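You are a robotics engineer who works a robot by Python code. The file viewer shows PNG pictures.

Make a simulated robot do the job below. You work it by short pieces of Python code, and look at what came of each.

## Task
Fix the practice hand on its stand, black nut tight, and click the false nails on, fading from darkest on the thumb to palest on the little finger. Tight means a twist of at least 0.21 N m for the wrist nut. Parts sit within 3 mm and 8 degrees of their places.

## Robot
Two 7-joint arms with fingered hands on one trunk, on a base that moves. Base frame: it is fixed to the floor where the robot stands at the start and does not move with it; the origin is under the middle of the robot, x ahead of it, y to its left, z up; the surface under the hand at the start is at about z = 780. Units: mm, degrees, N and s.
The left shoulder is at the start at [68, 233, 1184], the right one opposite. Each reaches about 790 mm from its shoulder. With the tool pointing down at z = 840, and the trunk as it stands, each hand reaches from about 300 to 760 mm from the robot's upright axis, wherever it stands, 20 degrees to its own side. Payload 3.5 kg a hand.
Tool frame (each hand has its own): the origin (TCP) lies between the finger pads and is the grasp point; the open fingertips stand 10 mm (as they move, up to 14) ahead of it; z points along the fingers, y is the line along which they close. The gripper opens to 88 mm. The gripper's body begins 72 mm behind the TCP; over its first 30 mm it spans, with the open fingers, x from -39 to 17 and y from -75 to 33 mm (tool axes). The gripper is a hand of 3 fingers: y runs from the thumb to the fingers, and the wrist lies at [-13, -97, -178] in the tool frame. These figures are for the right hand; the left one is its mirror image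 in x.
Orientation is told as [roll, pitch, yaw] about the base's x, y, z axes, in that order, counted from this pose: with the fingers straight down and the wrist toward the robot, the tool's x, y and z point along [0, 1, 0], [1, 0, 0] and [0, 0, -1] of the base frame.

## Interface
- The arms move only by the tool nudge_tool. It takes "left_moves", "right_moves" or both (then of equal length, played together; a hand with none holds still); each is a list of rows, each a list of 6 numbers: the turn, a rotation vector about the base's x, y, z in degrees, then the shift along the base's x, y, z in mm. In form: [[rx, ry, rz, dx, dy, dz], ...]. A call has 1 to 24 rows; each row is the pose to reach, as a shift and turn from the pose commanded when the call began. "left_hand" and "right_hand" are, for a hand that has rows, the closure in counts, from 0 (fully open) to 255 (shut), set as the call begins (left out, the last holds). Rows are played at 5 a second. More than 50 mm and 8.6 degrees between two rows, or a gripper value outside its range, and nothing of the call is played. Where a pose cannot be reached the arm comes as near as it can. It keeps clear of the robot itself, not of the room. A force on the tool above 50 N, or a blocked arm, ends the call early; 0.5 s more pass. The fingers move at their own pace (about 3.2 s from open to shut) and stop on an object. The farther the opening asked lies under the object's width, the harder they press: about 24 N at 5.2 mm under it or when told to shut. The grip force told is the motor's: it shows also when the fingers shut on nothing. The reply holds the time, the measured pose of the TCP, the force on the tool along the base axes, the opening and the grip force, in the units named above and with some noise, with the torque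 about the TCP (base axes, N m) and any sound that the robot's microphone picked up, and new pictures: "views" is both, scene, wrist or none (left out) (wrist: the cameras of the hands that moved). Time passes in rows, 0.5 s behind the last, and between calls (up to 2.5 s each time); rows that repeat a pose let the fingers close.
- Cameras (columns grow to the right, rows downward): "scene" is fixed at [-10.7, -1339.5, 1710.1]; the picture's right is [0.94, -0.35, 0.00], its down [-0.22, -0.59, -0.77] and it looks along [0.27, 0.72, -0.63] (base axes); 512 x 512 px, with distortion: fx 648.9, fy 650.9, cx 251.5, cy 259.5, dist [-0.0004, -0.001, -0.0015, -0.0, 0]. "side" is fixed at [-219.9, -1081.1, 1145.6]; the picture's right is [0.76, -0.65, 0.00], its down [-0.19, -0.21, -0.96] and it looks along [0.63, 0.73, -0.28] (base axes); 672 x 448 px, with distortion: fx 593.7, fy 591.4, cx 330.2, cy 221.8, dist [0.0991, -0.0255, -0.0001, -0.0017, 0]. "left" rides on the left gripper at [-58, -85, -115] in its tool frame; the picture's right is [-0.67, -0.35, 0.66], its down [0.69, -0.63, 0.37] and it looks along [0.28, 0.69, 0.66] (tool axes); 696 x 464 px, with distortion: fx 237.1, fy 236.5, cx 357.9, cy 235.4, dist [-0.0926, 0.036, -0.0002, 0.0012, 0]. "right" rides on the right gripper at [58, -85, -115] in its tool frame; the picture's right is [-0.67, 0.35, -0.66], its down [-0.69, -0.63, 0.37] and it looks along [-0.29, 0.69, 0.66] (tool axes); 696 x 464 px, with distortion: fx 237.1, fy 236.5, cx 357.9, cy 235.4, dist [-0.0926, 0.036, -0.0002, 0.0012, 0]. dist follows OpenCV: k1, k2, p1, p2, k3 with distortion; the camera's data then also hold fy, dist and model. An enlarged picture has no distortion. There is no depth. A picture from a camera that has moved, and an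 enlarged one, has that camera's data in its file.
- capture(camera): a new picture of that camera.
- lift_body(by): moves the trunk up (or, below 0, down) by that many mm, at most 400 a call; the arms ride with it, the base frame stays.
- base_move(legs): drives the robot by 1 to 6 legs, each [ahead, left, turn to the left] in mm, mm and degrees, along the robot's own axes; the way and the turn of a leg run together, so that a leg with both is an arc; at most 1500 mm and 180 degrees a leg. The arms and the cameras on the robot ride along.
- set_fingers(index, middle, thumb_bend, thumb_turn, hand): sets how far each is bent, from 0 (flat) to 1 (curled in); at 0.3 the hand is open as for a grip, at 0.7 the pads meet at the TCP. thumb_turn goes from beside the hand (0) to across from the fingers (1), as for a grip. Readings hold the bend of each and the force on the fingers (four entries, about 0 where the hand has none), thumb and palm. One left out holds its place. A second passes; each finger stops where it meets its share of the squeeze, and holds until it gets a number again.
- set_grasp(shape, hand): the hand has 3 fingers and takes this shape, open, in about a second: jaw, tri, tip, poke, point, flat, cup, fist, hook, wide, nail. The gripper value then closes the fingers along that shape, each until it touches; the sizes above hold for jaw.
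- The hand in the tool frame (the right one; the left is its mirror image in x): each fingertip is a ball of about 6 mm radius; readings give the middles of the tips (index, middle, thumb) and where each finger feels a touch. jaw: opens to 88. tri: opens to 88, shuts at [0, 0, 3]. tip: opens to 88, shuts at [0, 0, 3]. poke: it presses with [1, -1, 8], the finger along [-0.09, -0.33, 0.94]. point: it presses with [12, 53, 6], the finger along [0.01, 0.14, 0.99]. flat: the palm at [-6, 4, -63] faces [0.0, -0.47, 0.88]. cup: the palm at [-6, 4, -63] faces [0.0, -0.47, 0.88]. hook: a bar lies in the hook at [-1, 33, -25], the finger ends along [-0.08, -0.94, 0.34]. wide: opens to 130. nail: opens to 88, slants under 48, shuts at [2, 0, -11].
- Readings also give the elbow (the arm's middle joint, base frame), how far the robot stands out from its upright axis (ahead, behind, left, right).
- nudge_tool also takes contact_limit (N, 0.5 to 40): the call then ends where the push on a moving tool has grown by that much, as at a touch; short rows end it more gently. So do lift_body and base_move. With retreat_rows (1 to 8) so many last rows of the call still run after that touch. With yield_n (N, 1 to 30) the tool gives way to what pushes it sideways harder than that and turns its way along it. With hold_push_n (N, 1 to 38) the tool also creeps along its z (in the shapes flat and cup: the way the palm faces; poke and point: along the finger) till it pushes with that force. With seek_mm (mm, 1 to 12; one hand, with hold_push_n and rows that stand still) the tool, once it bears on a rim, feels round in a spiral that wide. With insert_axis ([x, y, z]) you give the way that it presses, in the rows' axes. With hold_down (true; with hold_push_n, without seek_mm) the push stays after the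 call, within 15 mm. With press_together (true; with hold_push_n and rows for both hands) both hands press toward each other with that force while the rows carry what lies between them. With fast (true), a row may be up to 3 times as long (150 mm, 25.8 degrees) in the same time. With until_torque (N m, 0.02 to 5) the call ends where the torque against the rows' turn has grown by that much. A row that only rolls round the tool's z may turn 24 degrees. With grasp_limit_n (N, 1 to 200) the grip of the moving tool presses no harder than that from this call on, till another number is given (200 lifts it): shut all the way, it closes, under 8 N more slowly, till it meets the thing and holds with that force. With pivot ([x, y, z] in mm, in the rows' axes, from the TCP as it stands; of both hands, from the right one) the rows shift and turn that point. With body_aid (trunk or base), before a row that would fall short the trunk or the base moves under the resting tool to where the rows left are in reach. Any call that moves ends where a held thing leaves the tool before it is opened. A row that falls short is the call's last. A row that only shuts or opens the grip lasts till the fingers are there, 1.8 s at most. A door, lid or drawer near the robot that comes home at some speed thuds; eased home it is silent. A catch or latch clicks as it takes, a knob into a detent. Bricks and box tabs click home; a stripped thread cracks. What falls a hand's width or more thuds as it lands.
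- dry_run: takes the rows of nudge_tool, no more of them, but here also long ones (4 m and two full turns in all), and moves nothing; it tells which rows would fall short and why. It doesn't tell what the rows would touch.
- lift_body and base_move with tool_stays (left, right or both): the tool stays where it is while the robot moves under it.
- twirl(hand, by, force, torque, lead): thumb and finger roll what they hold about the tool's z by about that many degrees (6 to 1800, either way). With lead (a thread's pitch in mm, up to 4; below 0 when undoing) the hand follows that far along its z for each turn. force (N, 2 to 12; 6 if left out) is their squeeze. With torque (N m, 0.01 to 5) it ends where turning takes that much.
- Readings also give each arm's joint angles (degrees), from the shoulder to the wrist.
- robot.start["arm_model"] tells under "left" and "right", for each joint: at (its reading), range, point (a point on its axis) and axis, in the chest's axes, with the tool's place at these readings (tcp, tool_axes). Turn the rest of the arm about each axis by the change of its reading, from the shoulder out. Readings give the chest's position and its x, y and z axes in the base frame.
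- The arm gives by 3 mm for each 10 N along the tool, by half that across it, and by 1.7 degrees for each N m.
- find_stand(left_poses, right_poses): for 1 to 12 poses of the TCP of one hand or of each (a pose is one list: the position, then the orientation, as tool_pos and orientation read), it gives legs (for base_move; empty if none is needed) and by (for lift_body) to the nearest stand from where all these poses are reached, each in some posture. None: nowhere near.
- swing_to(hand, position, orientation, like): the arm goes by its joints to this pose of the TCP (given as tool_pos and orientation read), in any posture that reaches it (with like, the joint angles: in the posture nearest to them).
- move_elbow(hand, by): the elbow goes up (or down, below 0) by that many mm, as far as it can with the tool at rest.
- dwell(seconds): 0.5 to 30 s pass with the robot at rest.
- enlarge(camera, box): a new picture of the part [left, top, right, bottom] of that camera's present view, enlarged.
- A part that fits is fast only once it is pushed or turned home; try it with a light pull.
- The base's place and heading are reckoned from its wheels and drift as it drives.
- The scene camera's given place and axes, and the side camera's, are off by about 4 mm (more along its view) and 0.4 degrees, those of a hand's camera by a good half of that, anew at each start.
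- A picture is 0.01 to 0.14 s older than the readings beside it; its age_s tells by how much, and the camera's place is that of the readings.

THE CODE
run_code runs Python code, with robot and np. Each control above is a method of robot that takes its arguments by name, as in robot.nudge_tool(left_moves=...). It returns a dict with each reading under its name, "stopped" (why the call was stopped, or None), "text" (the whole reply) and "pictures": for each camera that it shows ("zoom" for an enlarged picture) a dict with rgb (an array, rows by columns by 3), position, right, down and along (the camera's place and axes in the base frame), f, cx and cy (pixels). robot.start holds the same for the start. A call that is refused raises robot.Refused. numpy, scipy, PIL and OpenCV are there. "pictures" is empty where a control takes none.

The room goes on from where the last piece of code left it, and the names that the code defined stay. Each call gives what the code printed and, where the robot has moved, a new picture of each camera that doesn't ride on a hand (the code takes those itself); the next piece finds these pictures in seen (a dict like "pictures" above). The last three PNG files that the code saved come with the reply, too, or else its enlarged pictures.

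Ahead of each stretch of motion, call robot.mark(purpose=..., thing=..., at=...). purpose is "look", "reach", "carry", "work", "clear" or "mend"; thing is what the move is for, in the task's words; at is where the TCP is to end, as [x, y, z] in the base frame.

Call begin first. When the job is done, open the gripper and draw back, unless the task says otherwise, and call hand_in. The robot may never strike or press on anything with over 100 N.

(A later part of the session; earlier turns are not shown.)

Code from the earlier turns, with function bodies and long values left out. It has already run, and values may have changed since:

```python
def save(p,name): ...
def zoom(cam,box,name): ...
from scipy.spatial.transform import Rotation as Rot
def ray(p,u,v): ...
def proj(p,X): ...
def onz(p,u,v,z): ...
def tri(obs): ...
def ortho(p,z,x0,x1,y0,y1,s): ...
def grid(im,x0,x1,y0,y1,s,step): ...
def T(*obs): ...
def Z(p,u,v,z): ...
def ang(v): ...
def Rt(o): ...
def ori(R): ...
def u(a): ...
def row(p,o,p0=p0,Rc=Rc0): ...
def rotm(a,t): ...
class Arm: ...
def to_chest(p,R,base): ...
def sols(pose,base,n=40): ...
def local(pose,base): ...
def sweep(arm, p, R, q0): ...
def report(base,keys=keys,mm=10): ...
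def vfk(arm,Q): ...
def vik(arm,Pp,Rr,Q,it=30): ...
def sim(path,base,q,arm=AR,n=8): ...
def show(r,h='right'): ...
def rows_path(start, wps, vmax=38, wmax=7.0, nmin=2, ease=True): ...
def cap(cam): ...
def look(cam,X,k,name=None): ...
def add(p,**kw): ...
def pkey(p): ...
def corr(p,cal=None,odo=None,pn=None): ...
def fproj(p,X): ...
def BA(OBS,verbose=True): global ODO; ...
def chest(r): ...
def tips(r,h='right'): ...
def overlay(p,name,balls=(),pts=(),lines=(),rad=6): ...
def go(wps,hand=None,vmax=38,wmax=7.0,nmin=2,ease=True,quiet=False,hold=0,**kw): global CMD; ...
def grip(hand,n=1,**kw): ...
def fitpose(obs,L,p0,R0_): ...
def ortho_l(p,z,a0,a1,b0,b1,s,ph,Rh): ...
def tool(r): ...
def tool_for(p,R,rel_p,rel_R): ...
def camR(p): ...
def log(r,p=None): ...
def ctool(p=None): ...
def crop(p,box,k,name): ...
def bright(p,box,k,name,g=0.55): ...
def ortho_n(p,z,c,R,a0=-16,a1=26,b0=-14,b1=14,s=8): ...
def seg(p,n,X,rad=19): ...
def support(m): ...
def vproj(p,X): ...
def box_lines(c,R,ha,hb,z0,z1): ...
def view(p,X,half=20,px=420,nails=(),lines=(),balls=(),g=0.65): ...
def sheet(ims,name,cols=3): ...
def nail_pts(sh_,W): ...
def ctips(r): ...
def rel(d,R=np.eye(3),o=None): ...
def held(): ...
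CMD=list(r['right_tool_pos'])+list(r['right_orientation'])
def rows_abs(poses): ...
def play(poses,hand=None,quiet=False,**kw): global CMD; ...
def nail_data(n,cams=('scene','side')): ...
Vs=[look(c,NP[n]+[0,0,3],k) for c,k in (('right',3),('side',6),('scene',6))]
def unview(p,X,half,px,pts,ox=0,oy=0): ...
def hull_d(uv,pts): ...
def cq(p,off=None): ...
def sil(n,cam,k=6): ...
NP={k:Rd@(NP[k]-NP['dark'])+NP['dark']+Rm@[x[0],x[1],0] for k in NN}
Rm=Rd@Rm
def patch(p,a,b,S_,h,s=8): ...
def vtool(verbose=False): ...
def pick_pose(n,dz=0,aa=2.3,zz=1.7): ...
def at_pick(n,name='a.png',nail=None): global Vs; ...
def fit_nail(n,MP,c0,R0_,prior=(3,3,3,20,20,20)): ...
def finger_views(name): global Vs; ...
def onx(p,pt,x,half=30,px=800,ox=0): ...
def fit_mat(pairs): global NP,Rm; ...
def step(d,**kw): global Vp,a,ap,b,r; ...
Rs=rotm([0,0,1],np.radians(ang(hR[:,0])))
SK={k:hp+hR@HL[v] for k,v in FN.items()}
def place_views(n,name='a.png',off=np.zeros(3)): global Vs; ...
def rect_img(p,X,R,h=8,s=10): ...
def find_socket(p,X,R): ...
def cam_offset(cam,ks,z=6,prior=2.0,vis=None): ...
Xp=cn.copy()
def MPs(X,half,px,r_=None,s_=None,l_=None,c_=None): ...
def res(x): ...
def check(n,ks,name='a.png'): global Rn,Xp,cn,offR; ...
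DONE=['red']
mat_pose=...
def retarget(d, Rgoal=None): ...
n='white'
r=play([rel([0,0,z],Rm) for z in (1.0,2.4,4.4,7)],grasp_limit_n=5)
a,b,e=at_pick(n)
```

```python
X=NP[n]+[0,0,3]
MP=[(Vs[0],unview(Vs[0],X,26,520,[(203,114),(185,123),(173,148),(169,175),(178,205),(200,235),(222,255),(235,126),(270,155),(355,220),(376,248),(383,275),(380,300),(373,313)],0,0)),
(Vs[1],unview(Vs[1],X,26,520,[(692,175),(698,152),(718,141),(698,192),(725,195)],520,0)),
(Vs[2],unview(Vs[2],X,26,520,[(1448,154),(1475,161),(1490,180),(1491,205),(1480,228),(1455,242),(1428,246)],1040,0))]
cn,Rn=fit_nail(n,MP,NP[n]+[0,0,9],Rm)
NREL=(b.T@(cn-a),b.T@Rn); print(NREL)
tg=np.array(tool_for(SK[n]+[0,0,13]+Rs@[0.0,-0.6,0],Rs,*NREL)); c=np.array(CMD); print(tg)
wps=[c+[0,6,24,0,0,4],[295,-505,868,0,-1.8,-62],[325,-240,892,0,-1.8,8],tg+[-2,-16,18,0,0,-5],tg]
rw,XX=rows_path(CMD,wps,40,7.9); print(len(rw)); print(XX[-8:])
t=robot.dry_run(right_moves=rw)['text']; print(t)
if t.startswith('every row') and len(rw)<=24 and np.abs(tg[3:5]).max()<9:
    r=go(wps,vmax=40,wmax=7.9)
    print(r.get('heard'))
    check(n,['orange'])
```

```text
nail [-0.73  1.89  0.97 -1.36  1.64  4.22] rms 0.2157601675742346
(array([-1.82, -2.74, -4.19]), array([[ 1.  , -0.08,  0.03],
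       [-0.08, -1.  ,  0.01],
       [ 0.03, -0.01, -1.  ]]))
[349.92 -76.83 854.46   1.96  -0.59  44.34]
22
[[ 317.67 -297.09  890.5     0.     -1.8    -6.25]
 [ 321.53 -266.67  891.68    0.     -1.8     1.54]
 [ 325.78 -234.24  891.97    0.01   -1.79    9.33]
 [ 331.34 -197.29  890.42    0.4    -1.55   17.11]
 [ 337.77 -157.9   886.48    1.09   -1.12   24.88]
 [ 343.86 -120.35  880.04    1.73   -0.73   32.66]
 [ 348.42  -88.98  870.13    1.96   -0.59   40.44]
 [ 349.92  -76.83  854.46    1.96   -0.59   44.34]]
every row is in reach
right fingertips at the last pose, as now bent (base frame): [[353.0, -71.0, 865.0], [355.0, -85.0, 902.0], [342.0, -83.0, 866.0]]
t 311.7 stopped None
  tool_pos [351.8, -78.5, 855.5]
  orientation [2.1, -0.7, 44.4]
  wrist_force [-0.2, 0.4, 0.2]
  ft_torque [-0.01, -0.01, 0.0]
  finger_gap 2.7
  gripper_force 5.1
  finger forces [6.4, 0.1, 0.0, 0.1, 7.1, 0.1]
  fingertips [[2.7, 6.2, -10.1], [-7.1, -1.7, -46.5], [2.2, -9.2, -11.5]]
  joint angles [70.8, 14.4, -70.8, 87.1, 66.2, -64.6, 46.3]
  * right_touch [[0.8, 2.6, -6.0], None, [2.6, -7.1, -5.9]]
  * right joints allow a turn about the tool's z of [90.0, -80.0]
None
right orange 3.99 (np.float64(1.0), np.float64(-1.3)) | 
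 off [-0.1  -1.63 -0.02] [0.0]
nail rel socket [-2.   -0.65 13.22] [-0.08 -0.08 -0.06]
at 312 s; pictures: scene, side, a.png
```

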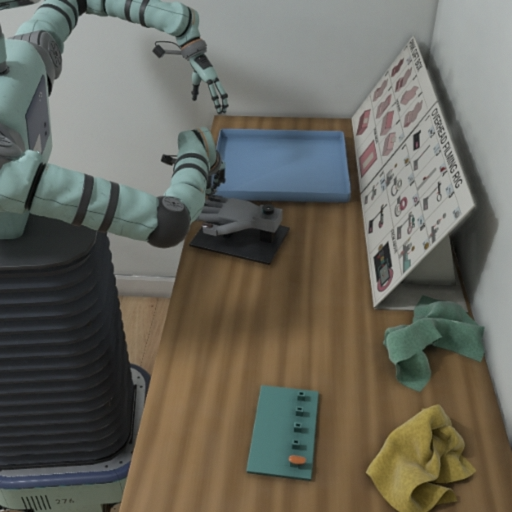

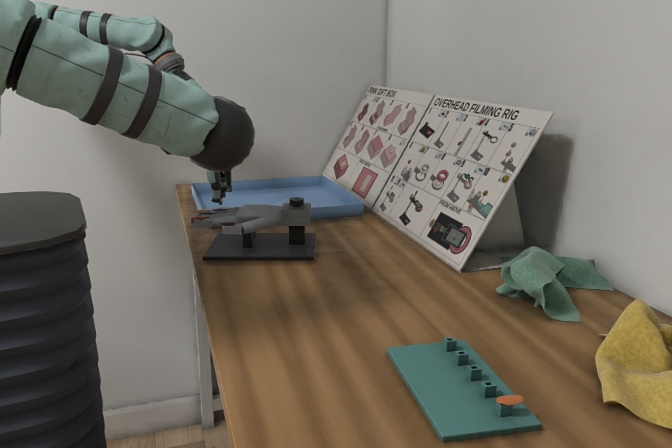

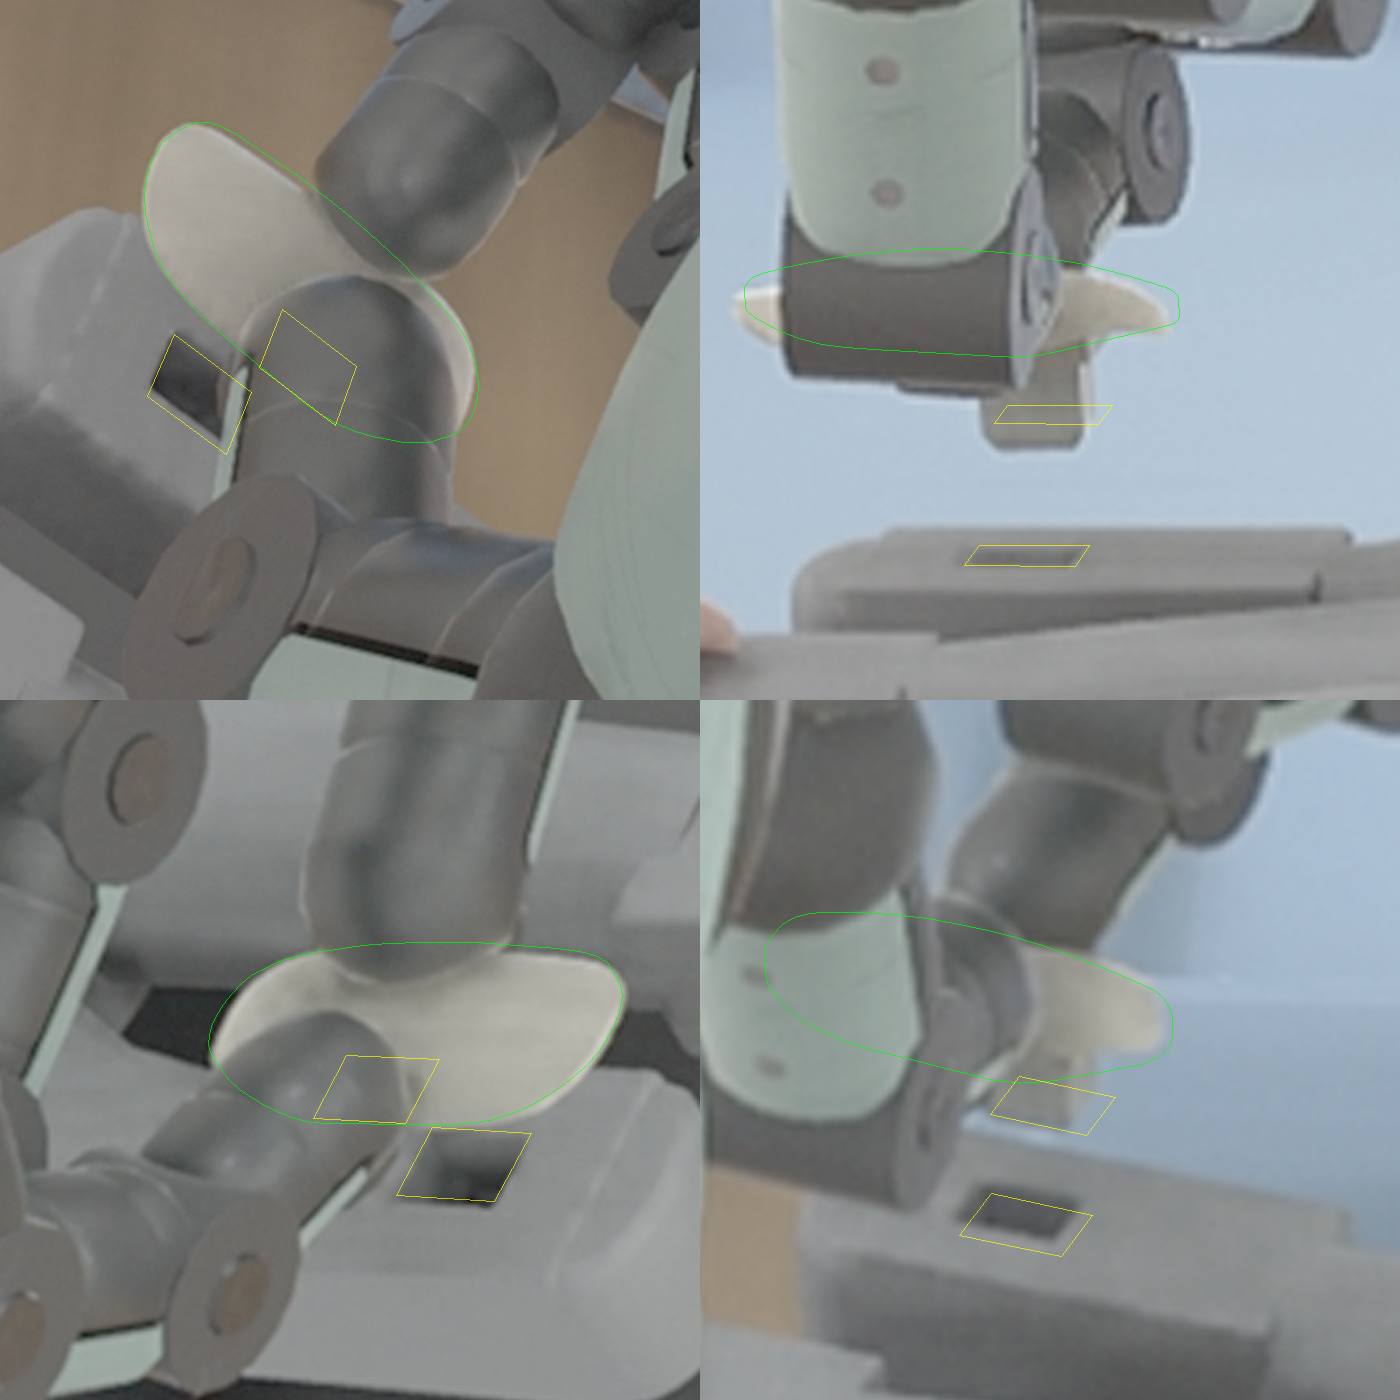

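```python
MP=MPs(Xp,22,700,r_=[(195,123),(168,135),(148,170),(142,215),(152,260),(178,302),(215,340),(235,138),(295,185),(445,298),(467,335),(475,375),(470,410),(458,433)],
 s_=[(732,305),(738,290),(775,286),(745,328),(778,345),(1070,268),(1120,277),(1155,298),(1168,322),(1160,337)],
 l_=[(212,1060),(222,1020),(255,975),(295,955),(520,952),(580,957),(615,970),(626,995),(617,1030),(585,1080),(540,1113),(480,1125),(420,1125)],
 c_=[(1040,948),(1110,962),(1150,988),(1165,1020),(1155,1050),(1120,1056)])
cn2,Rn2=fit_nail(n,MP,cn,Rn); eu=Rot.from_matrix(Rs.T@Rn2).as_euler('xyz',degrees=True); pe=(cn2-SK[n])@Rs; print(pe,eu,'peg end',(cn2+Rn2@[0,0,-5.7]-SK[n])@Rs)
a=cn-(Rn@NREL[1].T)@NREL[0]; b=Rn@NREL[1].T; NREL=(b.T@(cn2-a),b.T@Rn2)
t_=retarget([-0.5,np.clip(-0.3-pe[1],-1,1),-4.5]); print(t_,CMD)
if np.abs(eu).max()<8:
    r=go(t_,vmax=2.5,wmax=3)
    check(n,['orange'])
```

```text
nail [ 0.18 -0.1   0.23 -0.09  1.45  0.59] rms 0.30102040413565817
[-1.82 -0.75 13.45] [-0.17  1.38  0.53] peg end [-1.95 -0.77  7.75]
[349.94 -77.44 849.99   3.4   -0.37  43.74] [349.916009706302, -76.8295386571642, 854.457482083305, 1.956304238616824, -0.5889347088033253, 44.342603051742536]
t 312.5 stopped None
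  tool_pos [351.2, -77.8, 850.5]
  orientation [3.3, -0.6, 43.7]
  wrist_force [0.4, 0.3, -0.3]
  ft_torque [0.01, -0.01, -0.01]
  finger_gap 2.7
  gripper_force 4.9
  finger forces [6.4, 0.1, 0.1, 0.0, 7.0, 0.1]
  fingertips [[2.7, 6.2, -10.1], [-7.1, -1.7, -46.5], [2.2, -9.2, -11.5]]
  joint angles [70.2, 14.2, -70.6, 86.4, 66.6, -63.8, 46.0]
  * right_touch [[1.4, 1.2, -5.9], None, [1.6, -6.9, -5.5]]
  * right joints allow a turn about the tool's z of [90.0, -80.0]
right orange 3.99 (np.float64(1.1), np.float64(-0.6)) | 
 off [ 0.39 -1.17  0.13] [0.0]
nail rel socket [-2.09 -0.67  9.23] [-0.17  0.11  0.03]
at 312 s; pictures: scene, side, a.png
```

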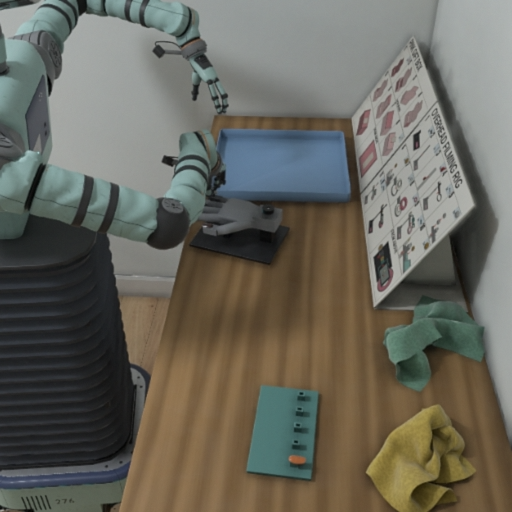

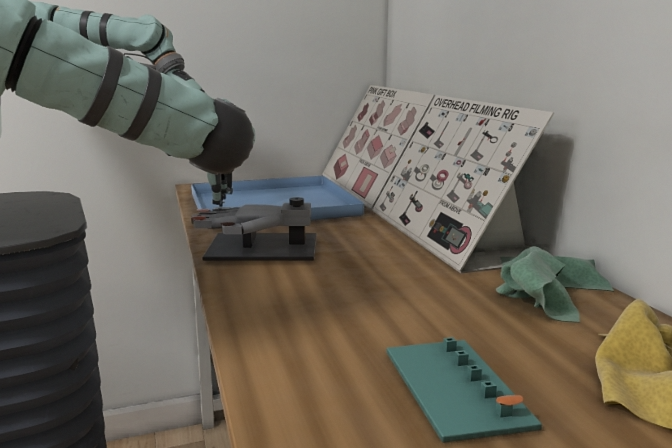

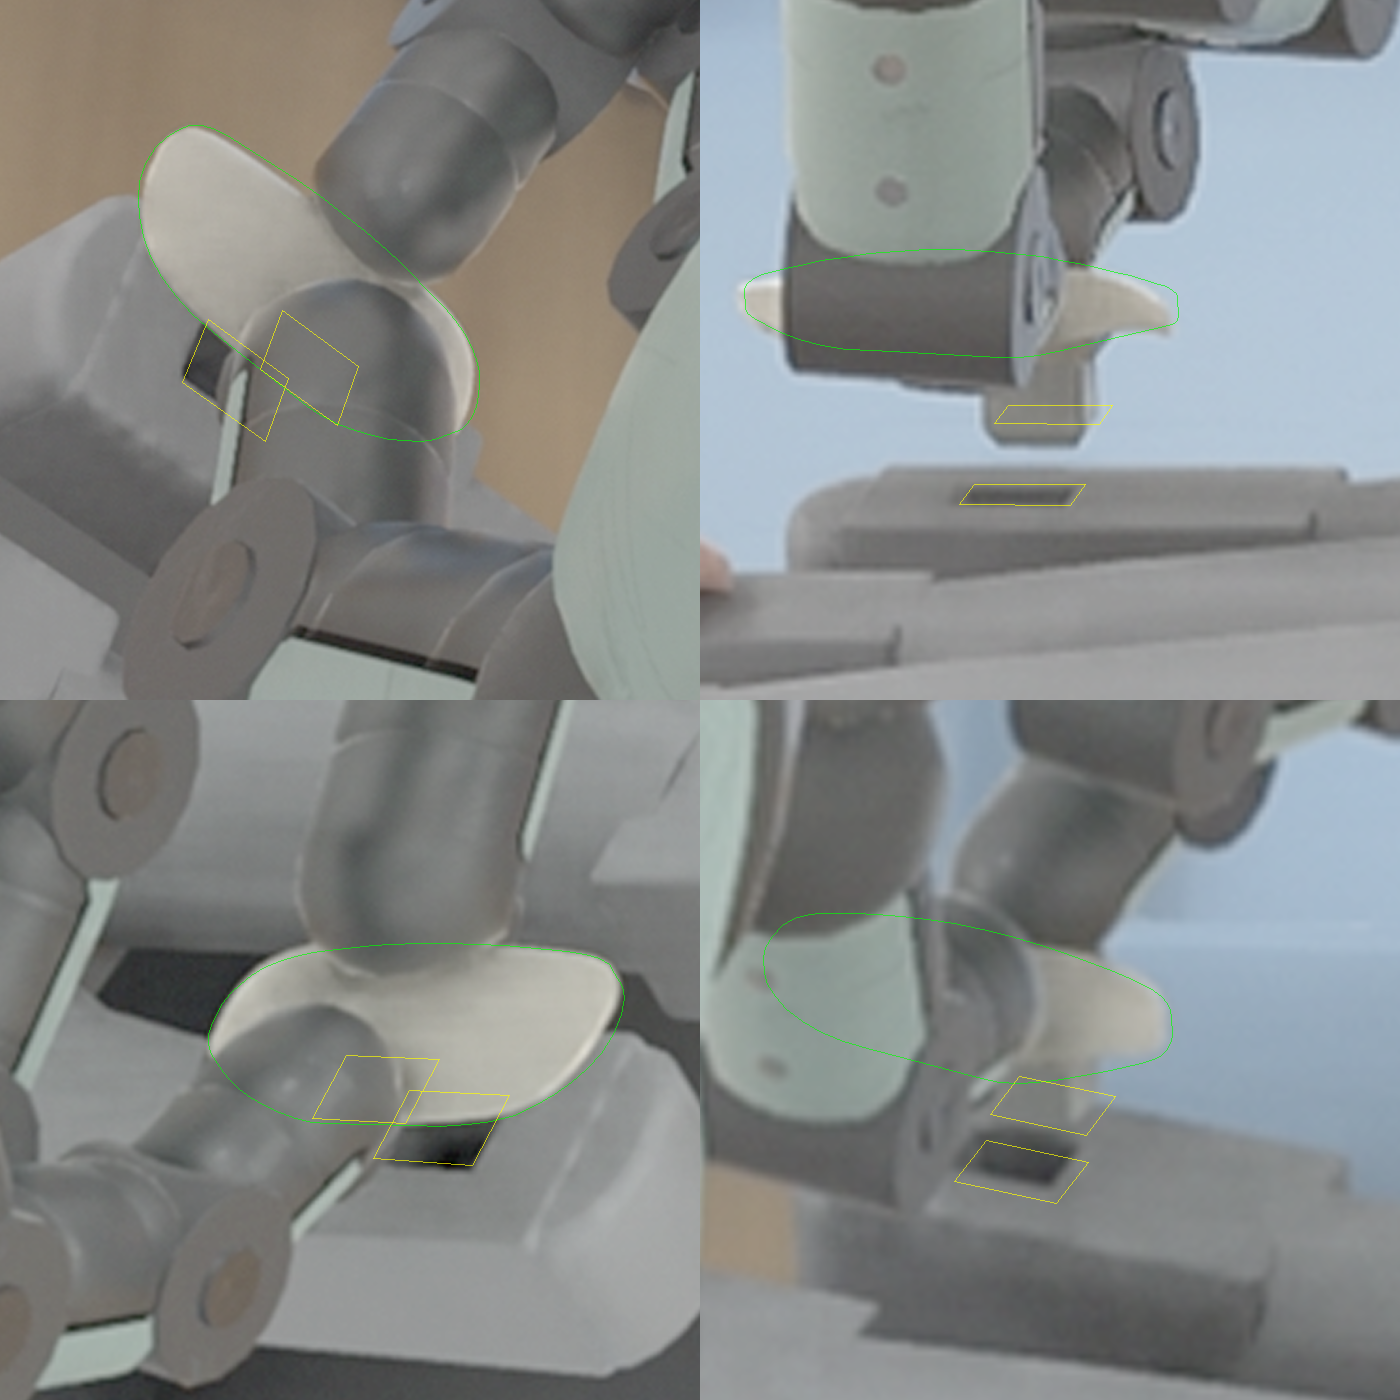

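```python
r=play([rel([0.7,0.1,-0.7],Rs),rel([1.3,0.1,-1.5],Rs),rel([1.5,0.1,-2.2],Rs)])
check(n,['orange'])
```

```text
t 313.4 stopped None
  tool_pos [349.1, -77.6, 847.8]
  orientation [3.4, -0.5, 43.7]
  wrist_force [0.6, 0.2, 0.6]
  ft_torque [0.01, 0.02, 0.01]
  finger_gap 2.7
  gripper_force 5.1
  finger forces [6.3, 0.0, 0.0, 0.1, 7.0, 0.1]
  fingertips [[2.7, 6.2, -10.1], [-7.1, -1.7, -46.5], [2.2, -9.2, -11.5]]
  joint angles [69.8, 14.1, -70.9, 86.5, 66.0, -63.7, 46.2]
  * right_touch [[1.2, 1.7, -6.4], None, [2.5, -7.3, -6.4]]
  * right joints allow a turn about the tool's z of [90.0, -80.0]
right orange 3.99 (np.float64(0.4), np.float64(-0.2)) | 
 off [ 0.15 -0.41  0.06] [0.0]
nail rel socket [0.41 0.54 7.39] [-0.18  0.12 -0.04]
at 313 s; pictures: scene, side, a.png
```

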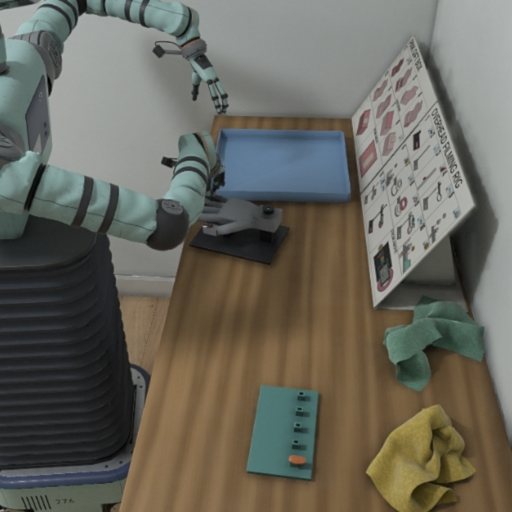

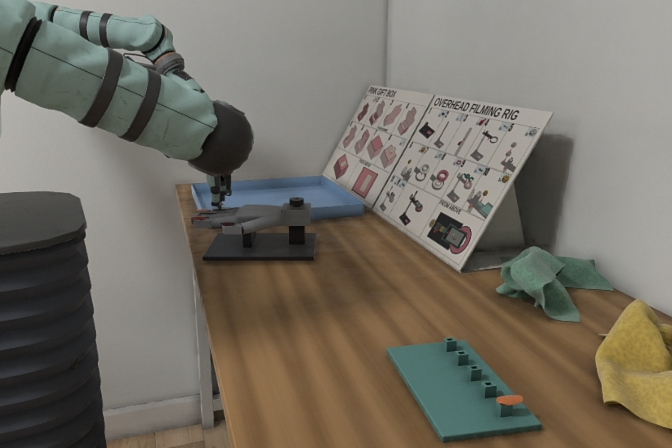

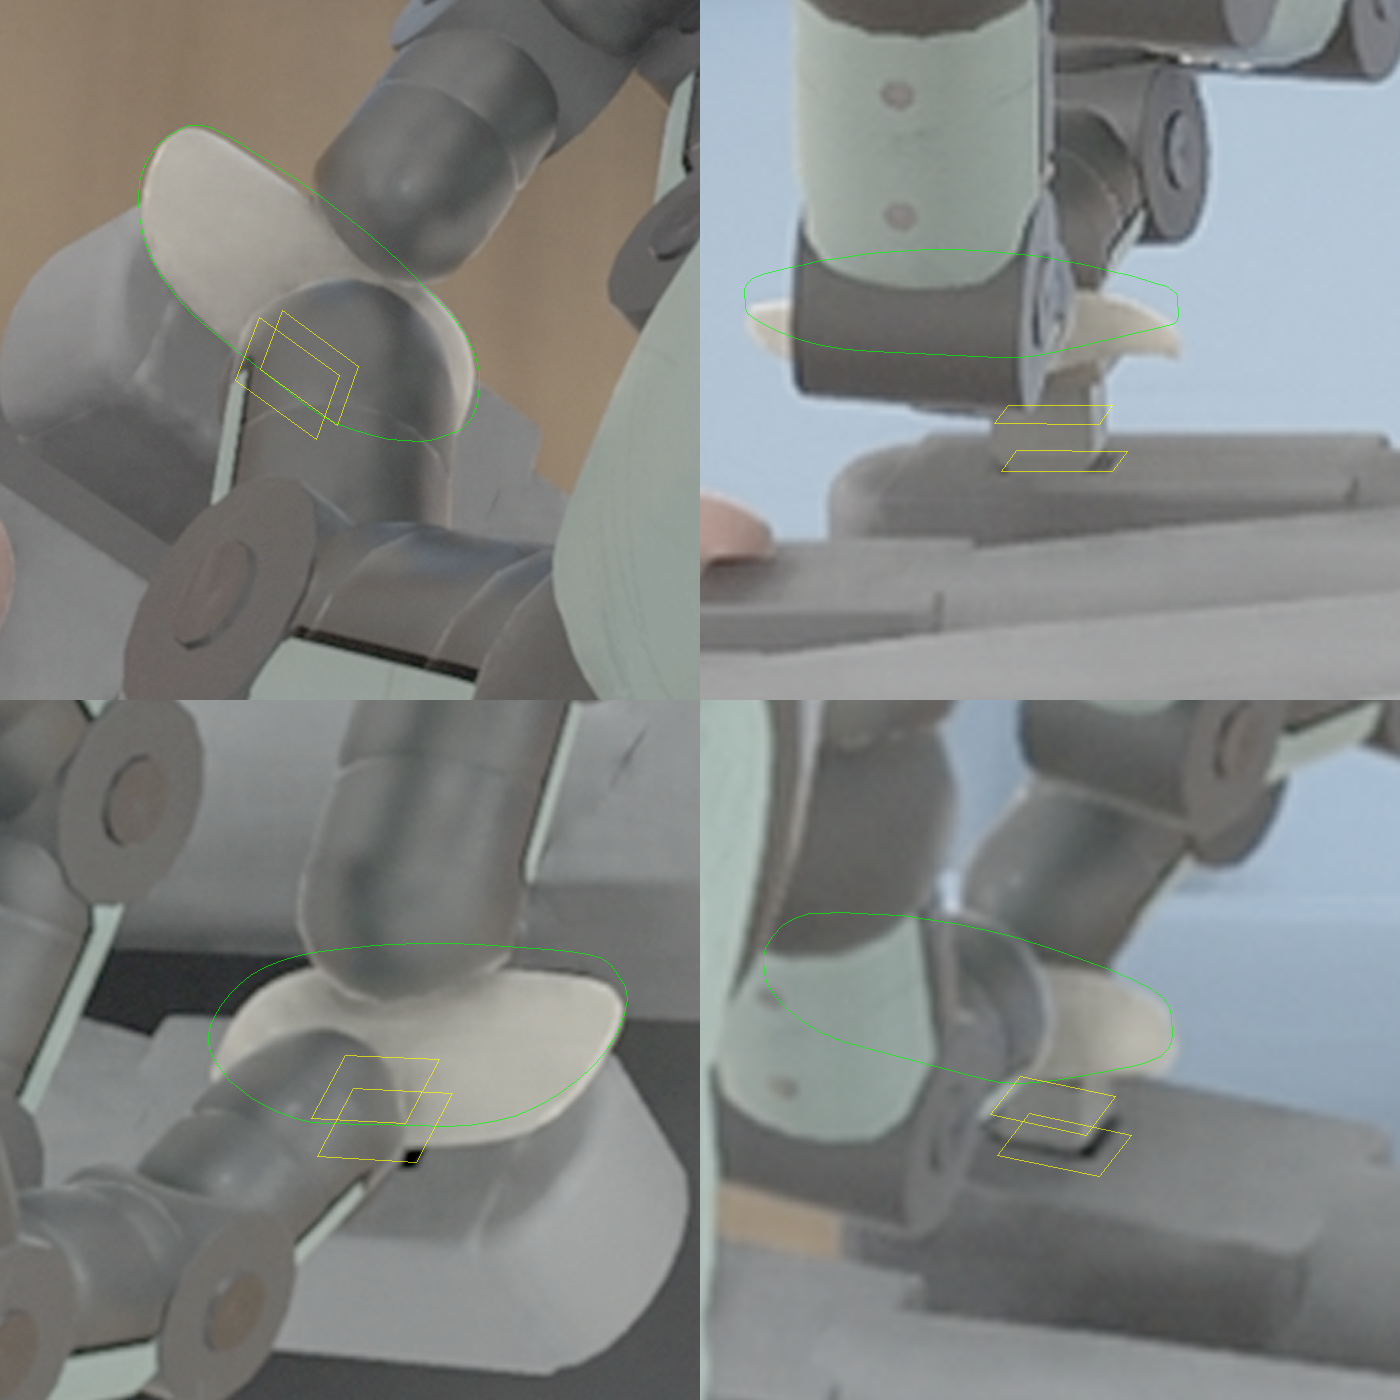

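```python
robot.mark(purpose='work',thing='palest false nail',at=[float(v) for v in np.array(CMD[:3])-[0,0,7]])
r=play([rel([da,0,-z],Rs) for da,z in ((-0.4,0.3),(-0.5,0.9),(-0.5,1.6),(-0.5,2.4),(-0.5,3.2),(-0.5,4.0))],contact_limit=5)
F=np.array(r['right_wrist_force'])@Rs; print(r.get('heard'),F)
if not r['stopped'] and F[2]<2.5:
    r=play([rel([0,0,-z],Rs) for z in (0.7,1.4,2.1,2.8,3.5,4.1)],contact_limit=10,grasp_limit_n=3)
    print(r.get('heard'),np.array(r['right_wrist_force'])@Rs,CMD)
check(n,['orange'])
```

```text
t 314.9 stopped None
  tool_pos [350.0, -76.9, 844.1]
  orientation [3.4, -0.5, 43.7]
  wrist_force [0.4, 0.4, 0.3]
  ft_torque [0.0, -0.03, 0.02]
  finger_gap 2.7
  gripper_force 4.6
  finger forces [6.5, 0.0, 0.0, 0.0, 7.1, 0.1]
  fingertips [[2.7, 6.2, -10.1], [-7.1, -1.7, -46.5], [2.2, -9.2, -11.5]]
  joint angles [69.5, 13.9, -71.1, 85.9, 65.7, -63.1, 45.8]
  * right_touch [[0.8, 1.5, -6.2], None, [1.7, -6.8, -6.2]]
  * right joints allow a turn about the tool's z of [90.0, -80.0]
None [-0.04 -0.56  0.3 ]
t 316.4 stopped None
  tool_pos [349.9, -76.3, 842.3]
  orientation [3.4, -0.6, 43.7]
  wrist_force [-1.1, 1.4, 4.3]
  ft_torque [0.01, 0.02, 0.0]
  finger_gap 2.6
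  gripper_force 3.7
  finger forces [7.2, 0.0, 0.0, 0.0, 7.8, 0.0]
  fingertips [[2.7, 6.2, -10.1], [-6.8, -3.0, -46.2], [1.9, -9.7, -11.4]]
  joint angles [69.3, 13.8, -71.1, 85.6, 65.5, -62.8, 45.5]
  * right_touch [[0.7, 2.8, -5.8], None, [1.2, -6.6, -5.3]]
  * right joints allow a turn about the tool's z of [80.0, -80.0]
  * heard snap
snap [ 1.75 -0.33  4.3 ] [349.1216691749209, -76.85486347054432, 839.6933826727004, 3.397227264038884, -0.37398158693499955, 43.742048152258924]
right orange 3.99 (np.float64(0.1), np.float64(-1.3)) | 
 off [-0.69 -1.04 -0.24] [0.0]
nail rel socket [ 0.16 -0.47  0.11] [-0.16  0.16  0.08]
at 316 s; pictures: scene, side, a.png
```

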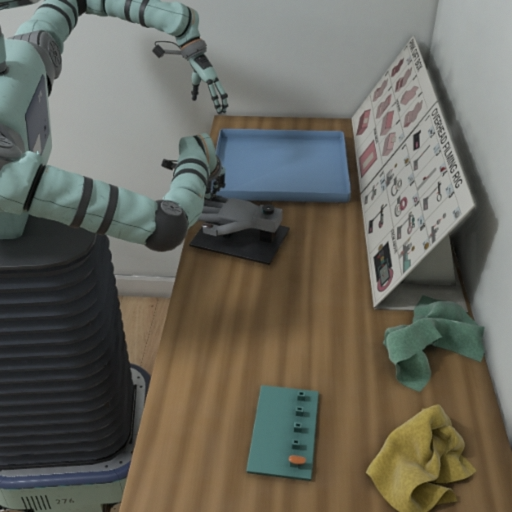

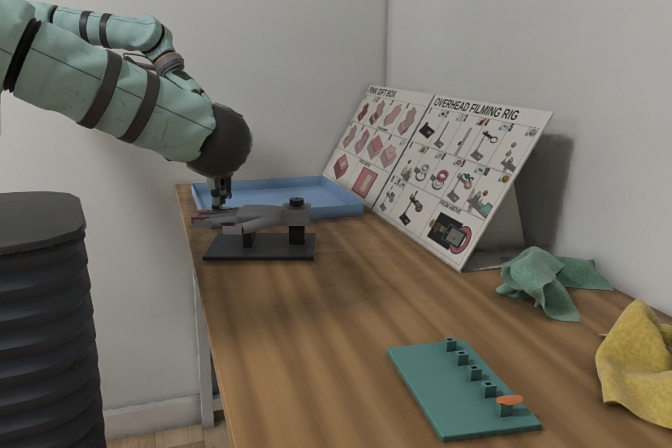

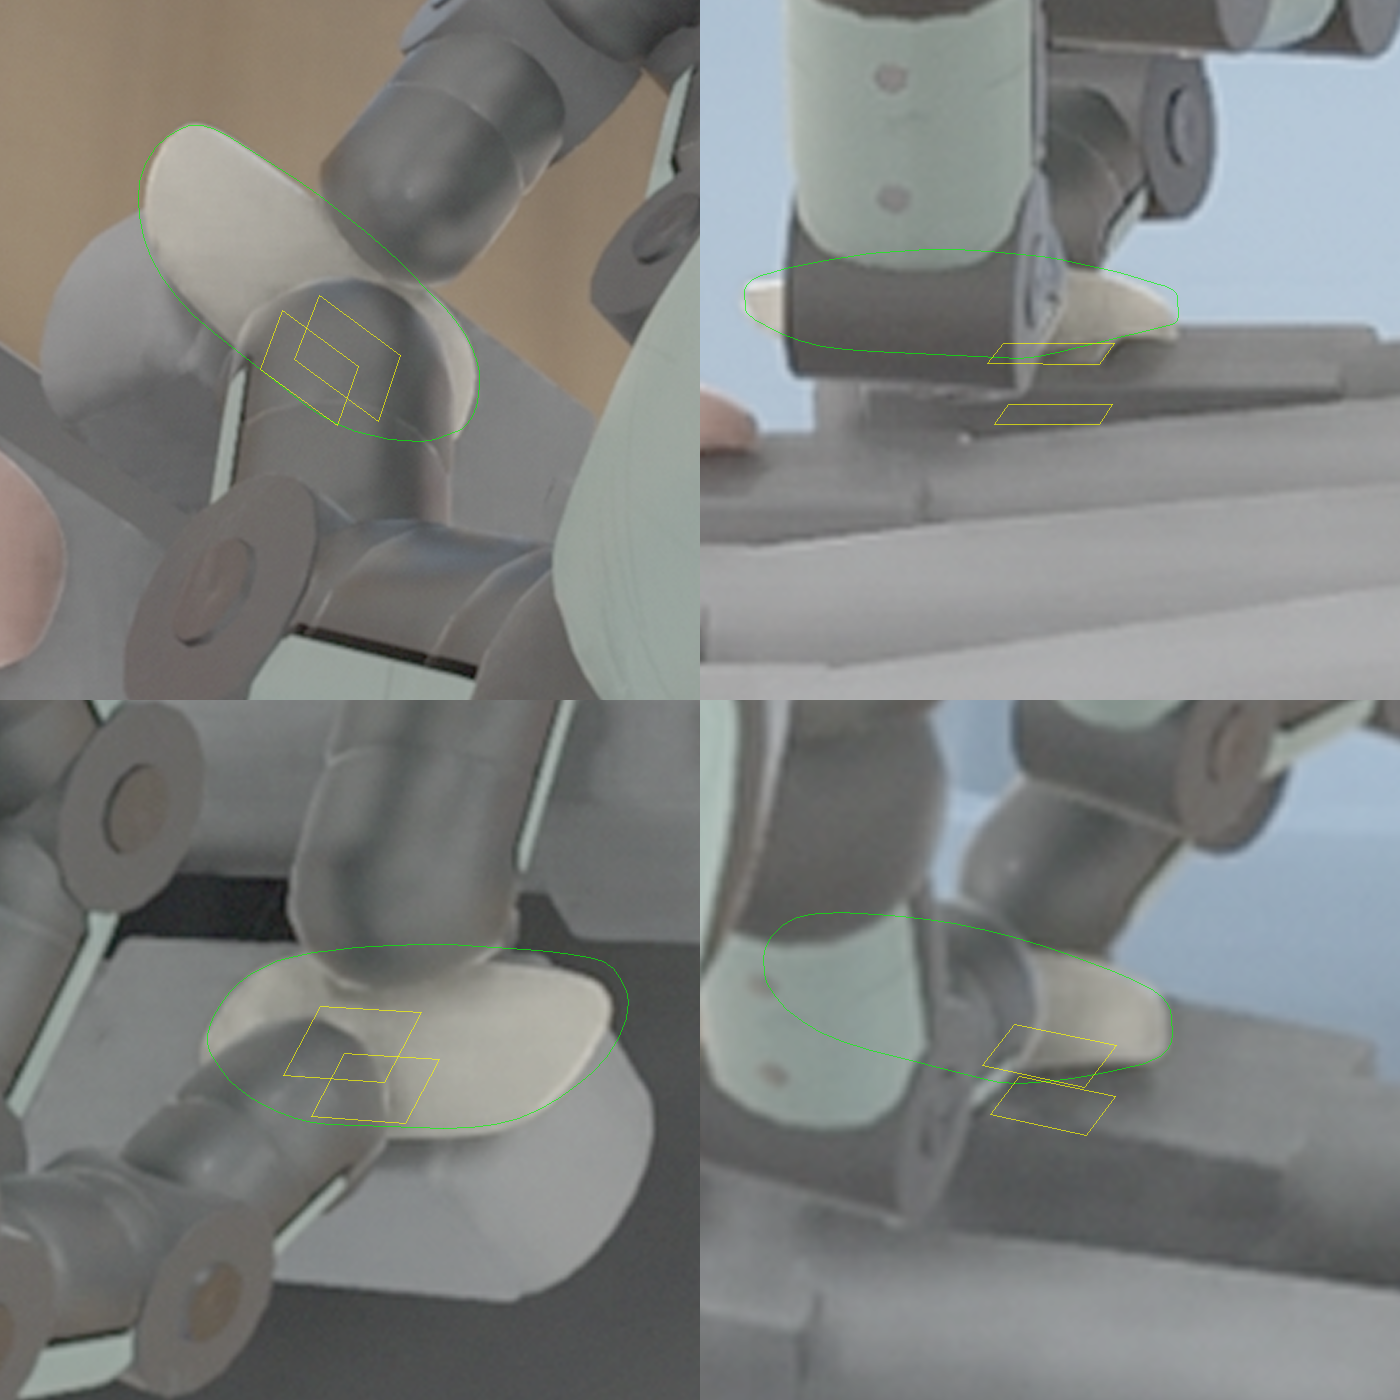

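```python
r=play([rel([0.35,-0.2,z],Rs) for z in (1.2,2.1,2.7,3.0,3.0,3.0)])
print(r.get('heard'),np.array(r['right_mean force'])@Rs)
```

```text
t 317.7 stopped None
  tool_pos [350.1, -76.1, 842.7]
  orientation [3.4, -0.6, 43.7]
  wrist_force [-0.5, -0.5, -0.4]
  ft_torque [0.0, -0.01, 0.02]
  finger_gap 1.9
  gripper_force 3.2
  finger forces [5.9, 0.1, 0.0, 0.0, 7.5, 0.0]
  fingertips [[2.7, 6.2, -10.1], [-7.2, -2.9, -45.3], [1.9, -9.7, -11.4]]
  joint angles [69.3, 13.7, -71.1, 85.8, 65.4, -63.0, 45.7]
  * left_mean force [-0.23, 0.21, -0.6]
  * right_mean force [-0.05, -0.74, -0.91]
  * right_touch [[0.0, 1.9, -6.6], None, [2.6, -6.9, -5.5]]
  * right joints allow a turn about the tool's z of [90.0, -80.0]
None [-0.45  0.59 -0.91]
at 318 s; pictures: scene, side
```

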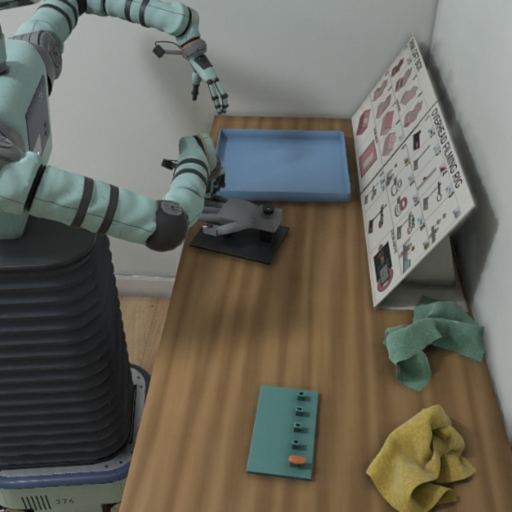

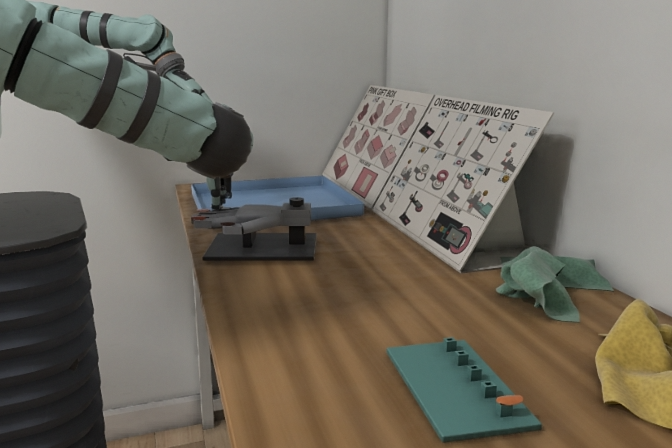

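```python
robot.mark(purpose='clear',thing='palest false nail',at=[float(v) for v in np.array(CMD[:3])+[0,0,24]])
r=play([rel([0,b_,z],Rs) for b_,z in ((0,-0.4),(0,-0.4),(0.6,-0.3),(1.5,0),(2.0,0.4))],hand=200)
print(r.get('heard'))
tp=np.array(r['right_fingertips'])
if r['right_finger_gap']>17:
    r=play([rel([0,0,z]) for z in (1.5,4,12,24)])
    print(r.get('heard'))
    DONE.append('white'); NREL_white=NREL
fit_mat([('orange',c) for c in ('scene','side')])
sheet([view(look(c,SK[k],6),SK[k]+Rs@[6,0,2],half=24,px=480,g=0.5) for c in ('side','left') for k in ('white',)]+[view(look(c,NP[k]+[0,0,3],6),NP[k]+[0,0,3],half=26,px=480,nails=[(k,NP[k],Rm)],lines=box_lines(NP[k],Rm,6.5,5.5,-14,-14)+box_lines(NP['white'],Rm,3.5,2.5,0,0)) for c in ('side','scene') for k in ('orange',)],'b.png',2)
```

```text
t 319.7 stopped None
  tool_pos [348.5, -78.8, 844.2]
  orientation [3.3, -0.6, 43.7]
  wrist_force [0.1, 0.4, -0.1]
  ft_torque [-0.01, 0.0, -0.02]
  finger_gap 18.8
  gripper_force 0.0
  finger forces [0.0, 0.0, 0.0, 0.0, 0.0, 0.0]
  fingertips [[1.4, 15.2, -9.6], [-7.3, -3.3, -40.4], [1.5, -15.3, -10.9]]
  joint angles [69.3, 14.1, -71.0, 86.2, 65.5, -63.2, 45.9]
  * right joints allow a turn about the tool's z of [90.0, -80.0]
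None
t 320.9 stopped None
  tool_pos [347.8, -78.4, 868.1]
  orientation [3.3, -0.6, 43.7]
  wrist_force [0.8, -0.4, 0.7]
  ft_torque [0.01, 0.01, 0.01]
  finger_gap 18.8
  gripper_force 0.0
  finger forces [0.0, 0.1, 0.0, 0.1, 0.0, 0.0]
  fingertips [[1.4, 15.2, -9.6], [-7.3, -3.3, -40.4], [1.5, -15.3, -10.9]]
  joint angles [71.4, 15.3, -69.8, 89.0, 68.1, -66.2, 48.0]
  * right joints allow a turn about the tool's z of [90.0, -80.0]
None
mat [-1.18  0.97 -0.06] 2
at 321 s; pictures: scene, side, b.png
```

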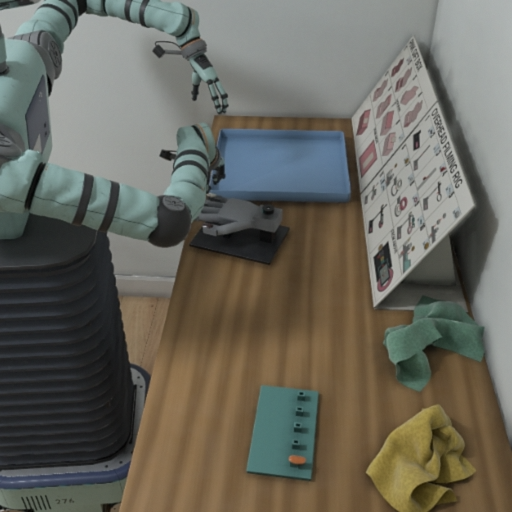

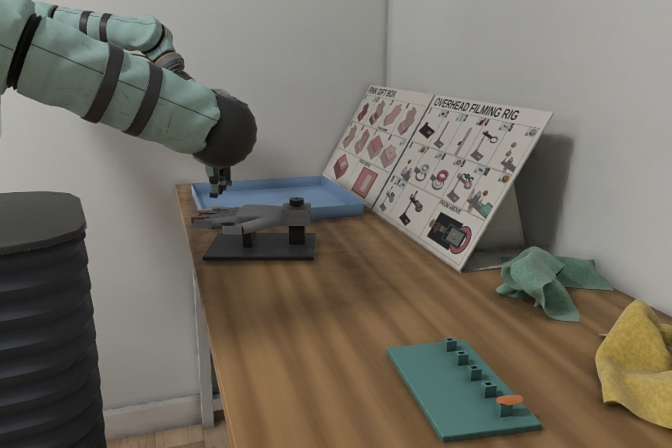

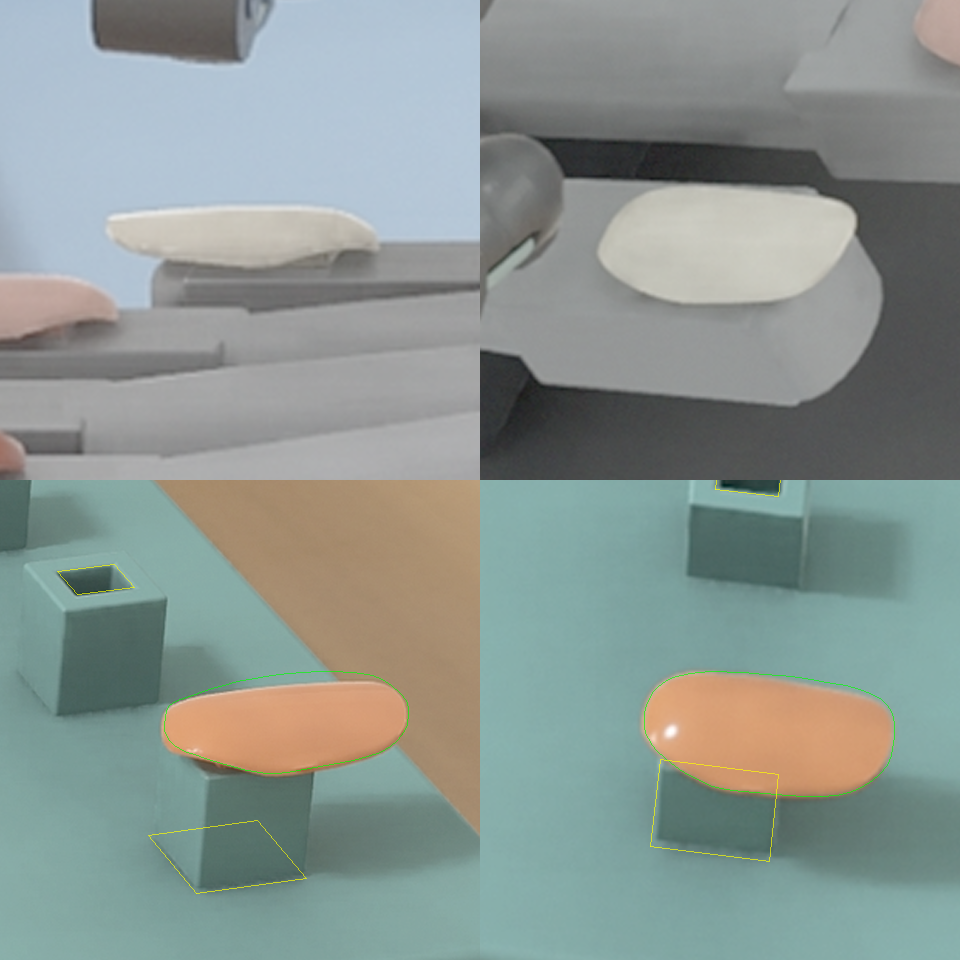

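```python
n='orange'
tg=mat_pose(n,[1.6,-1.0,10]); c=np.array(CMD)
robot.mark(purpose='reach',thing='orange false nail',at=[float(v) for v in mat_pose(n,[1.7,-1.4,-6.5])[:3]])
wps=[c+[-5,-28,14,-1,-0.3,-7],[318,-270,890,.2,-1.8,2],[280,-545,866,.2,-1.8,-62],tg+[3,18,18,0,0,5],tg]
rw,_=rows_path(CMD,wps,40,8.0); print(len(rw)); t=robot.dry_run(right_moves=rw)['text']; print(t[:200])
if t.startswith('every row') and len(rw)<=24:
    r=go(wps,vmax=40,wmax=8.0)
    a,b,e=at_pick(n); print((a-NP[n])@Rm)
    r=go([mat_pose(n,[1.6,-0.9,6]),mat_pose(n,[1.6,-0.9,-1])],vmax=3.0,contact_limit=3)
    a,b,e=at_pick(n); print((a-NP[n])@Rm)
```

```text
22
every row is in reach
right fingertips at the last pose, as now bent (base frame): [[253.0, -803.0, 822.0], [254.0, -782.0, 851.0], [268.0, -775.0, 822.0]]
t 325.9 stopped None
  tool_pos [259.2, -792.9, 811.4]
  orientation [-0.1, -1.9, -118.7]
  wrist_force [0.2, 0.4, -0.2]
  ft_torque [0.0, 0.02, -0.03]
  finger_gap 18.8
  gripper_force 0.1
  finger forces [0.0, 0.1, 0.0, 0.0, 0.1, 0.0]
  fingertips [[1.4, 15.2, -9.6], [-7.3, -3.3, -40.4], [1.5, -15.3, -10.9]]
  joint angles [54.9, 54.2, -51.9, 48.0, 72.6, -104.9, 143.5]
  * right joints allow a turn about the tool's z of [10.0, -80.0]
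tcp [ 258.07 -792.1   812.16] [  -0.02   -1.91 -118.73] cmd [ 257.9 -788.3  811.     0.2   -1.8 -118.5] PINCH at [ 2.3  -3.39  6.94]
[ 2.3  -3.98 10.16]
t 327.8 stopped None
  tool_pos [257.0, -790.2, 800.6]
  orientation [0.1, -1.9, -118.7]
  wrist_force [0.4, 0.0, 0.7]
  ft_torque [0.0, 0.0, -0.03]
  finger_gap 18.8
  gripper_force 0.0
  finger forces [0.0, 0.0, 0.1, 0.1, 0.0, 0.0]
  fingertips [[1.4, 15.2, -9.6], [-7.3, -3.3, -40.4], [1.5, -15.3, -10.9]]
  joint angles [54.5, 53.0, -52.3, 46.7, 71.3, -103.2, 143.2]
  * right joints allow a turn about the tool's z of [10.0, -80.0]
tcp [ 258.59 -789.45  800.57] [  -0.01   -1.88 -118.6 ] cmd [ 257.9 -788.3  800.     0.2   -1.8 -118.5] PINCH at [ 1.5  -0.81 -4.65]
[ 1.5  -1.4  -1.43]
at 328 s; pictures: scene, side, a.png
```

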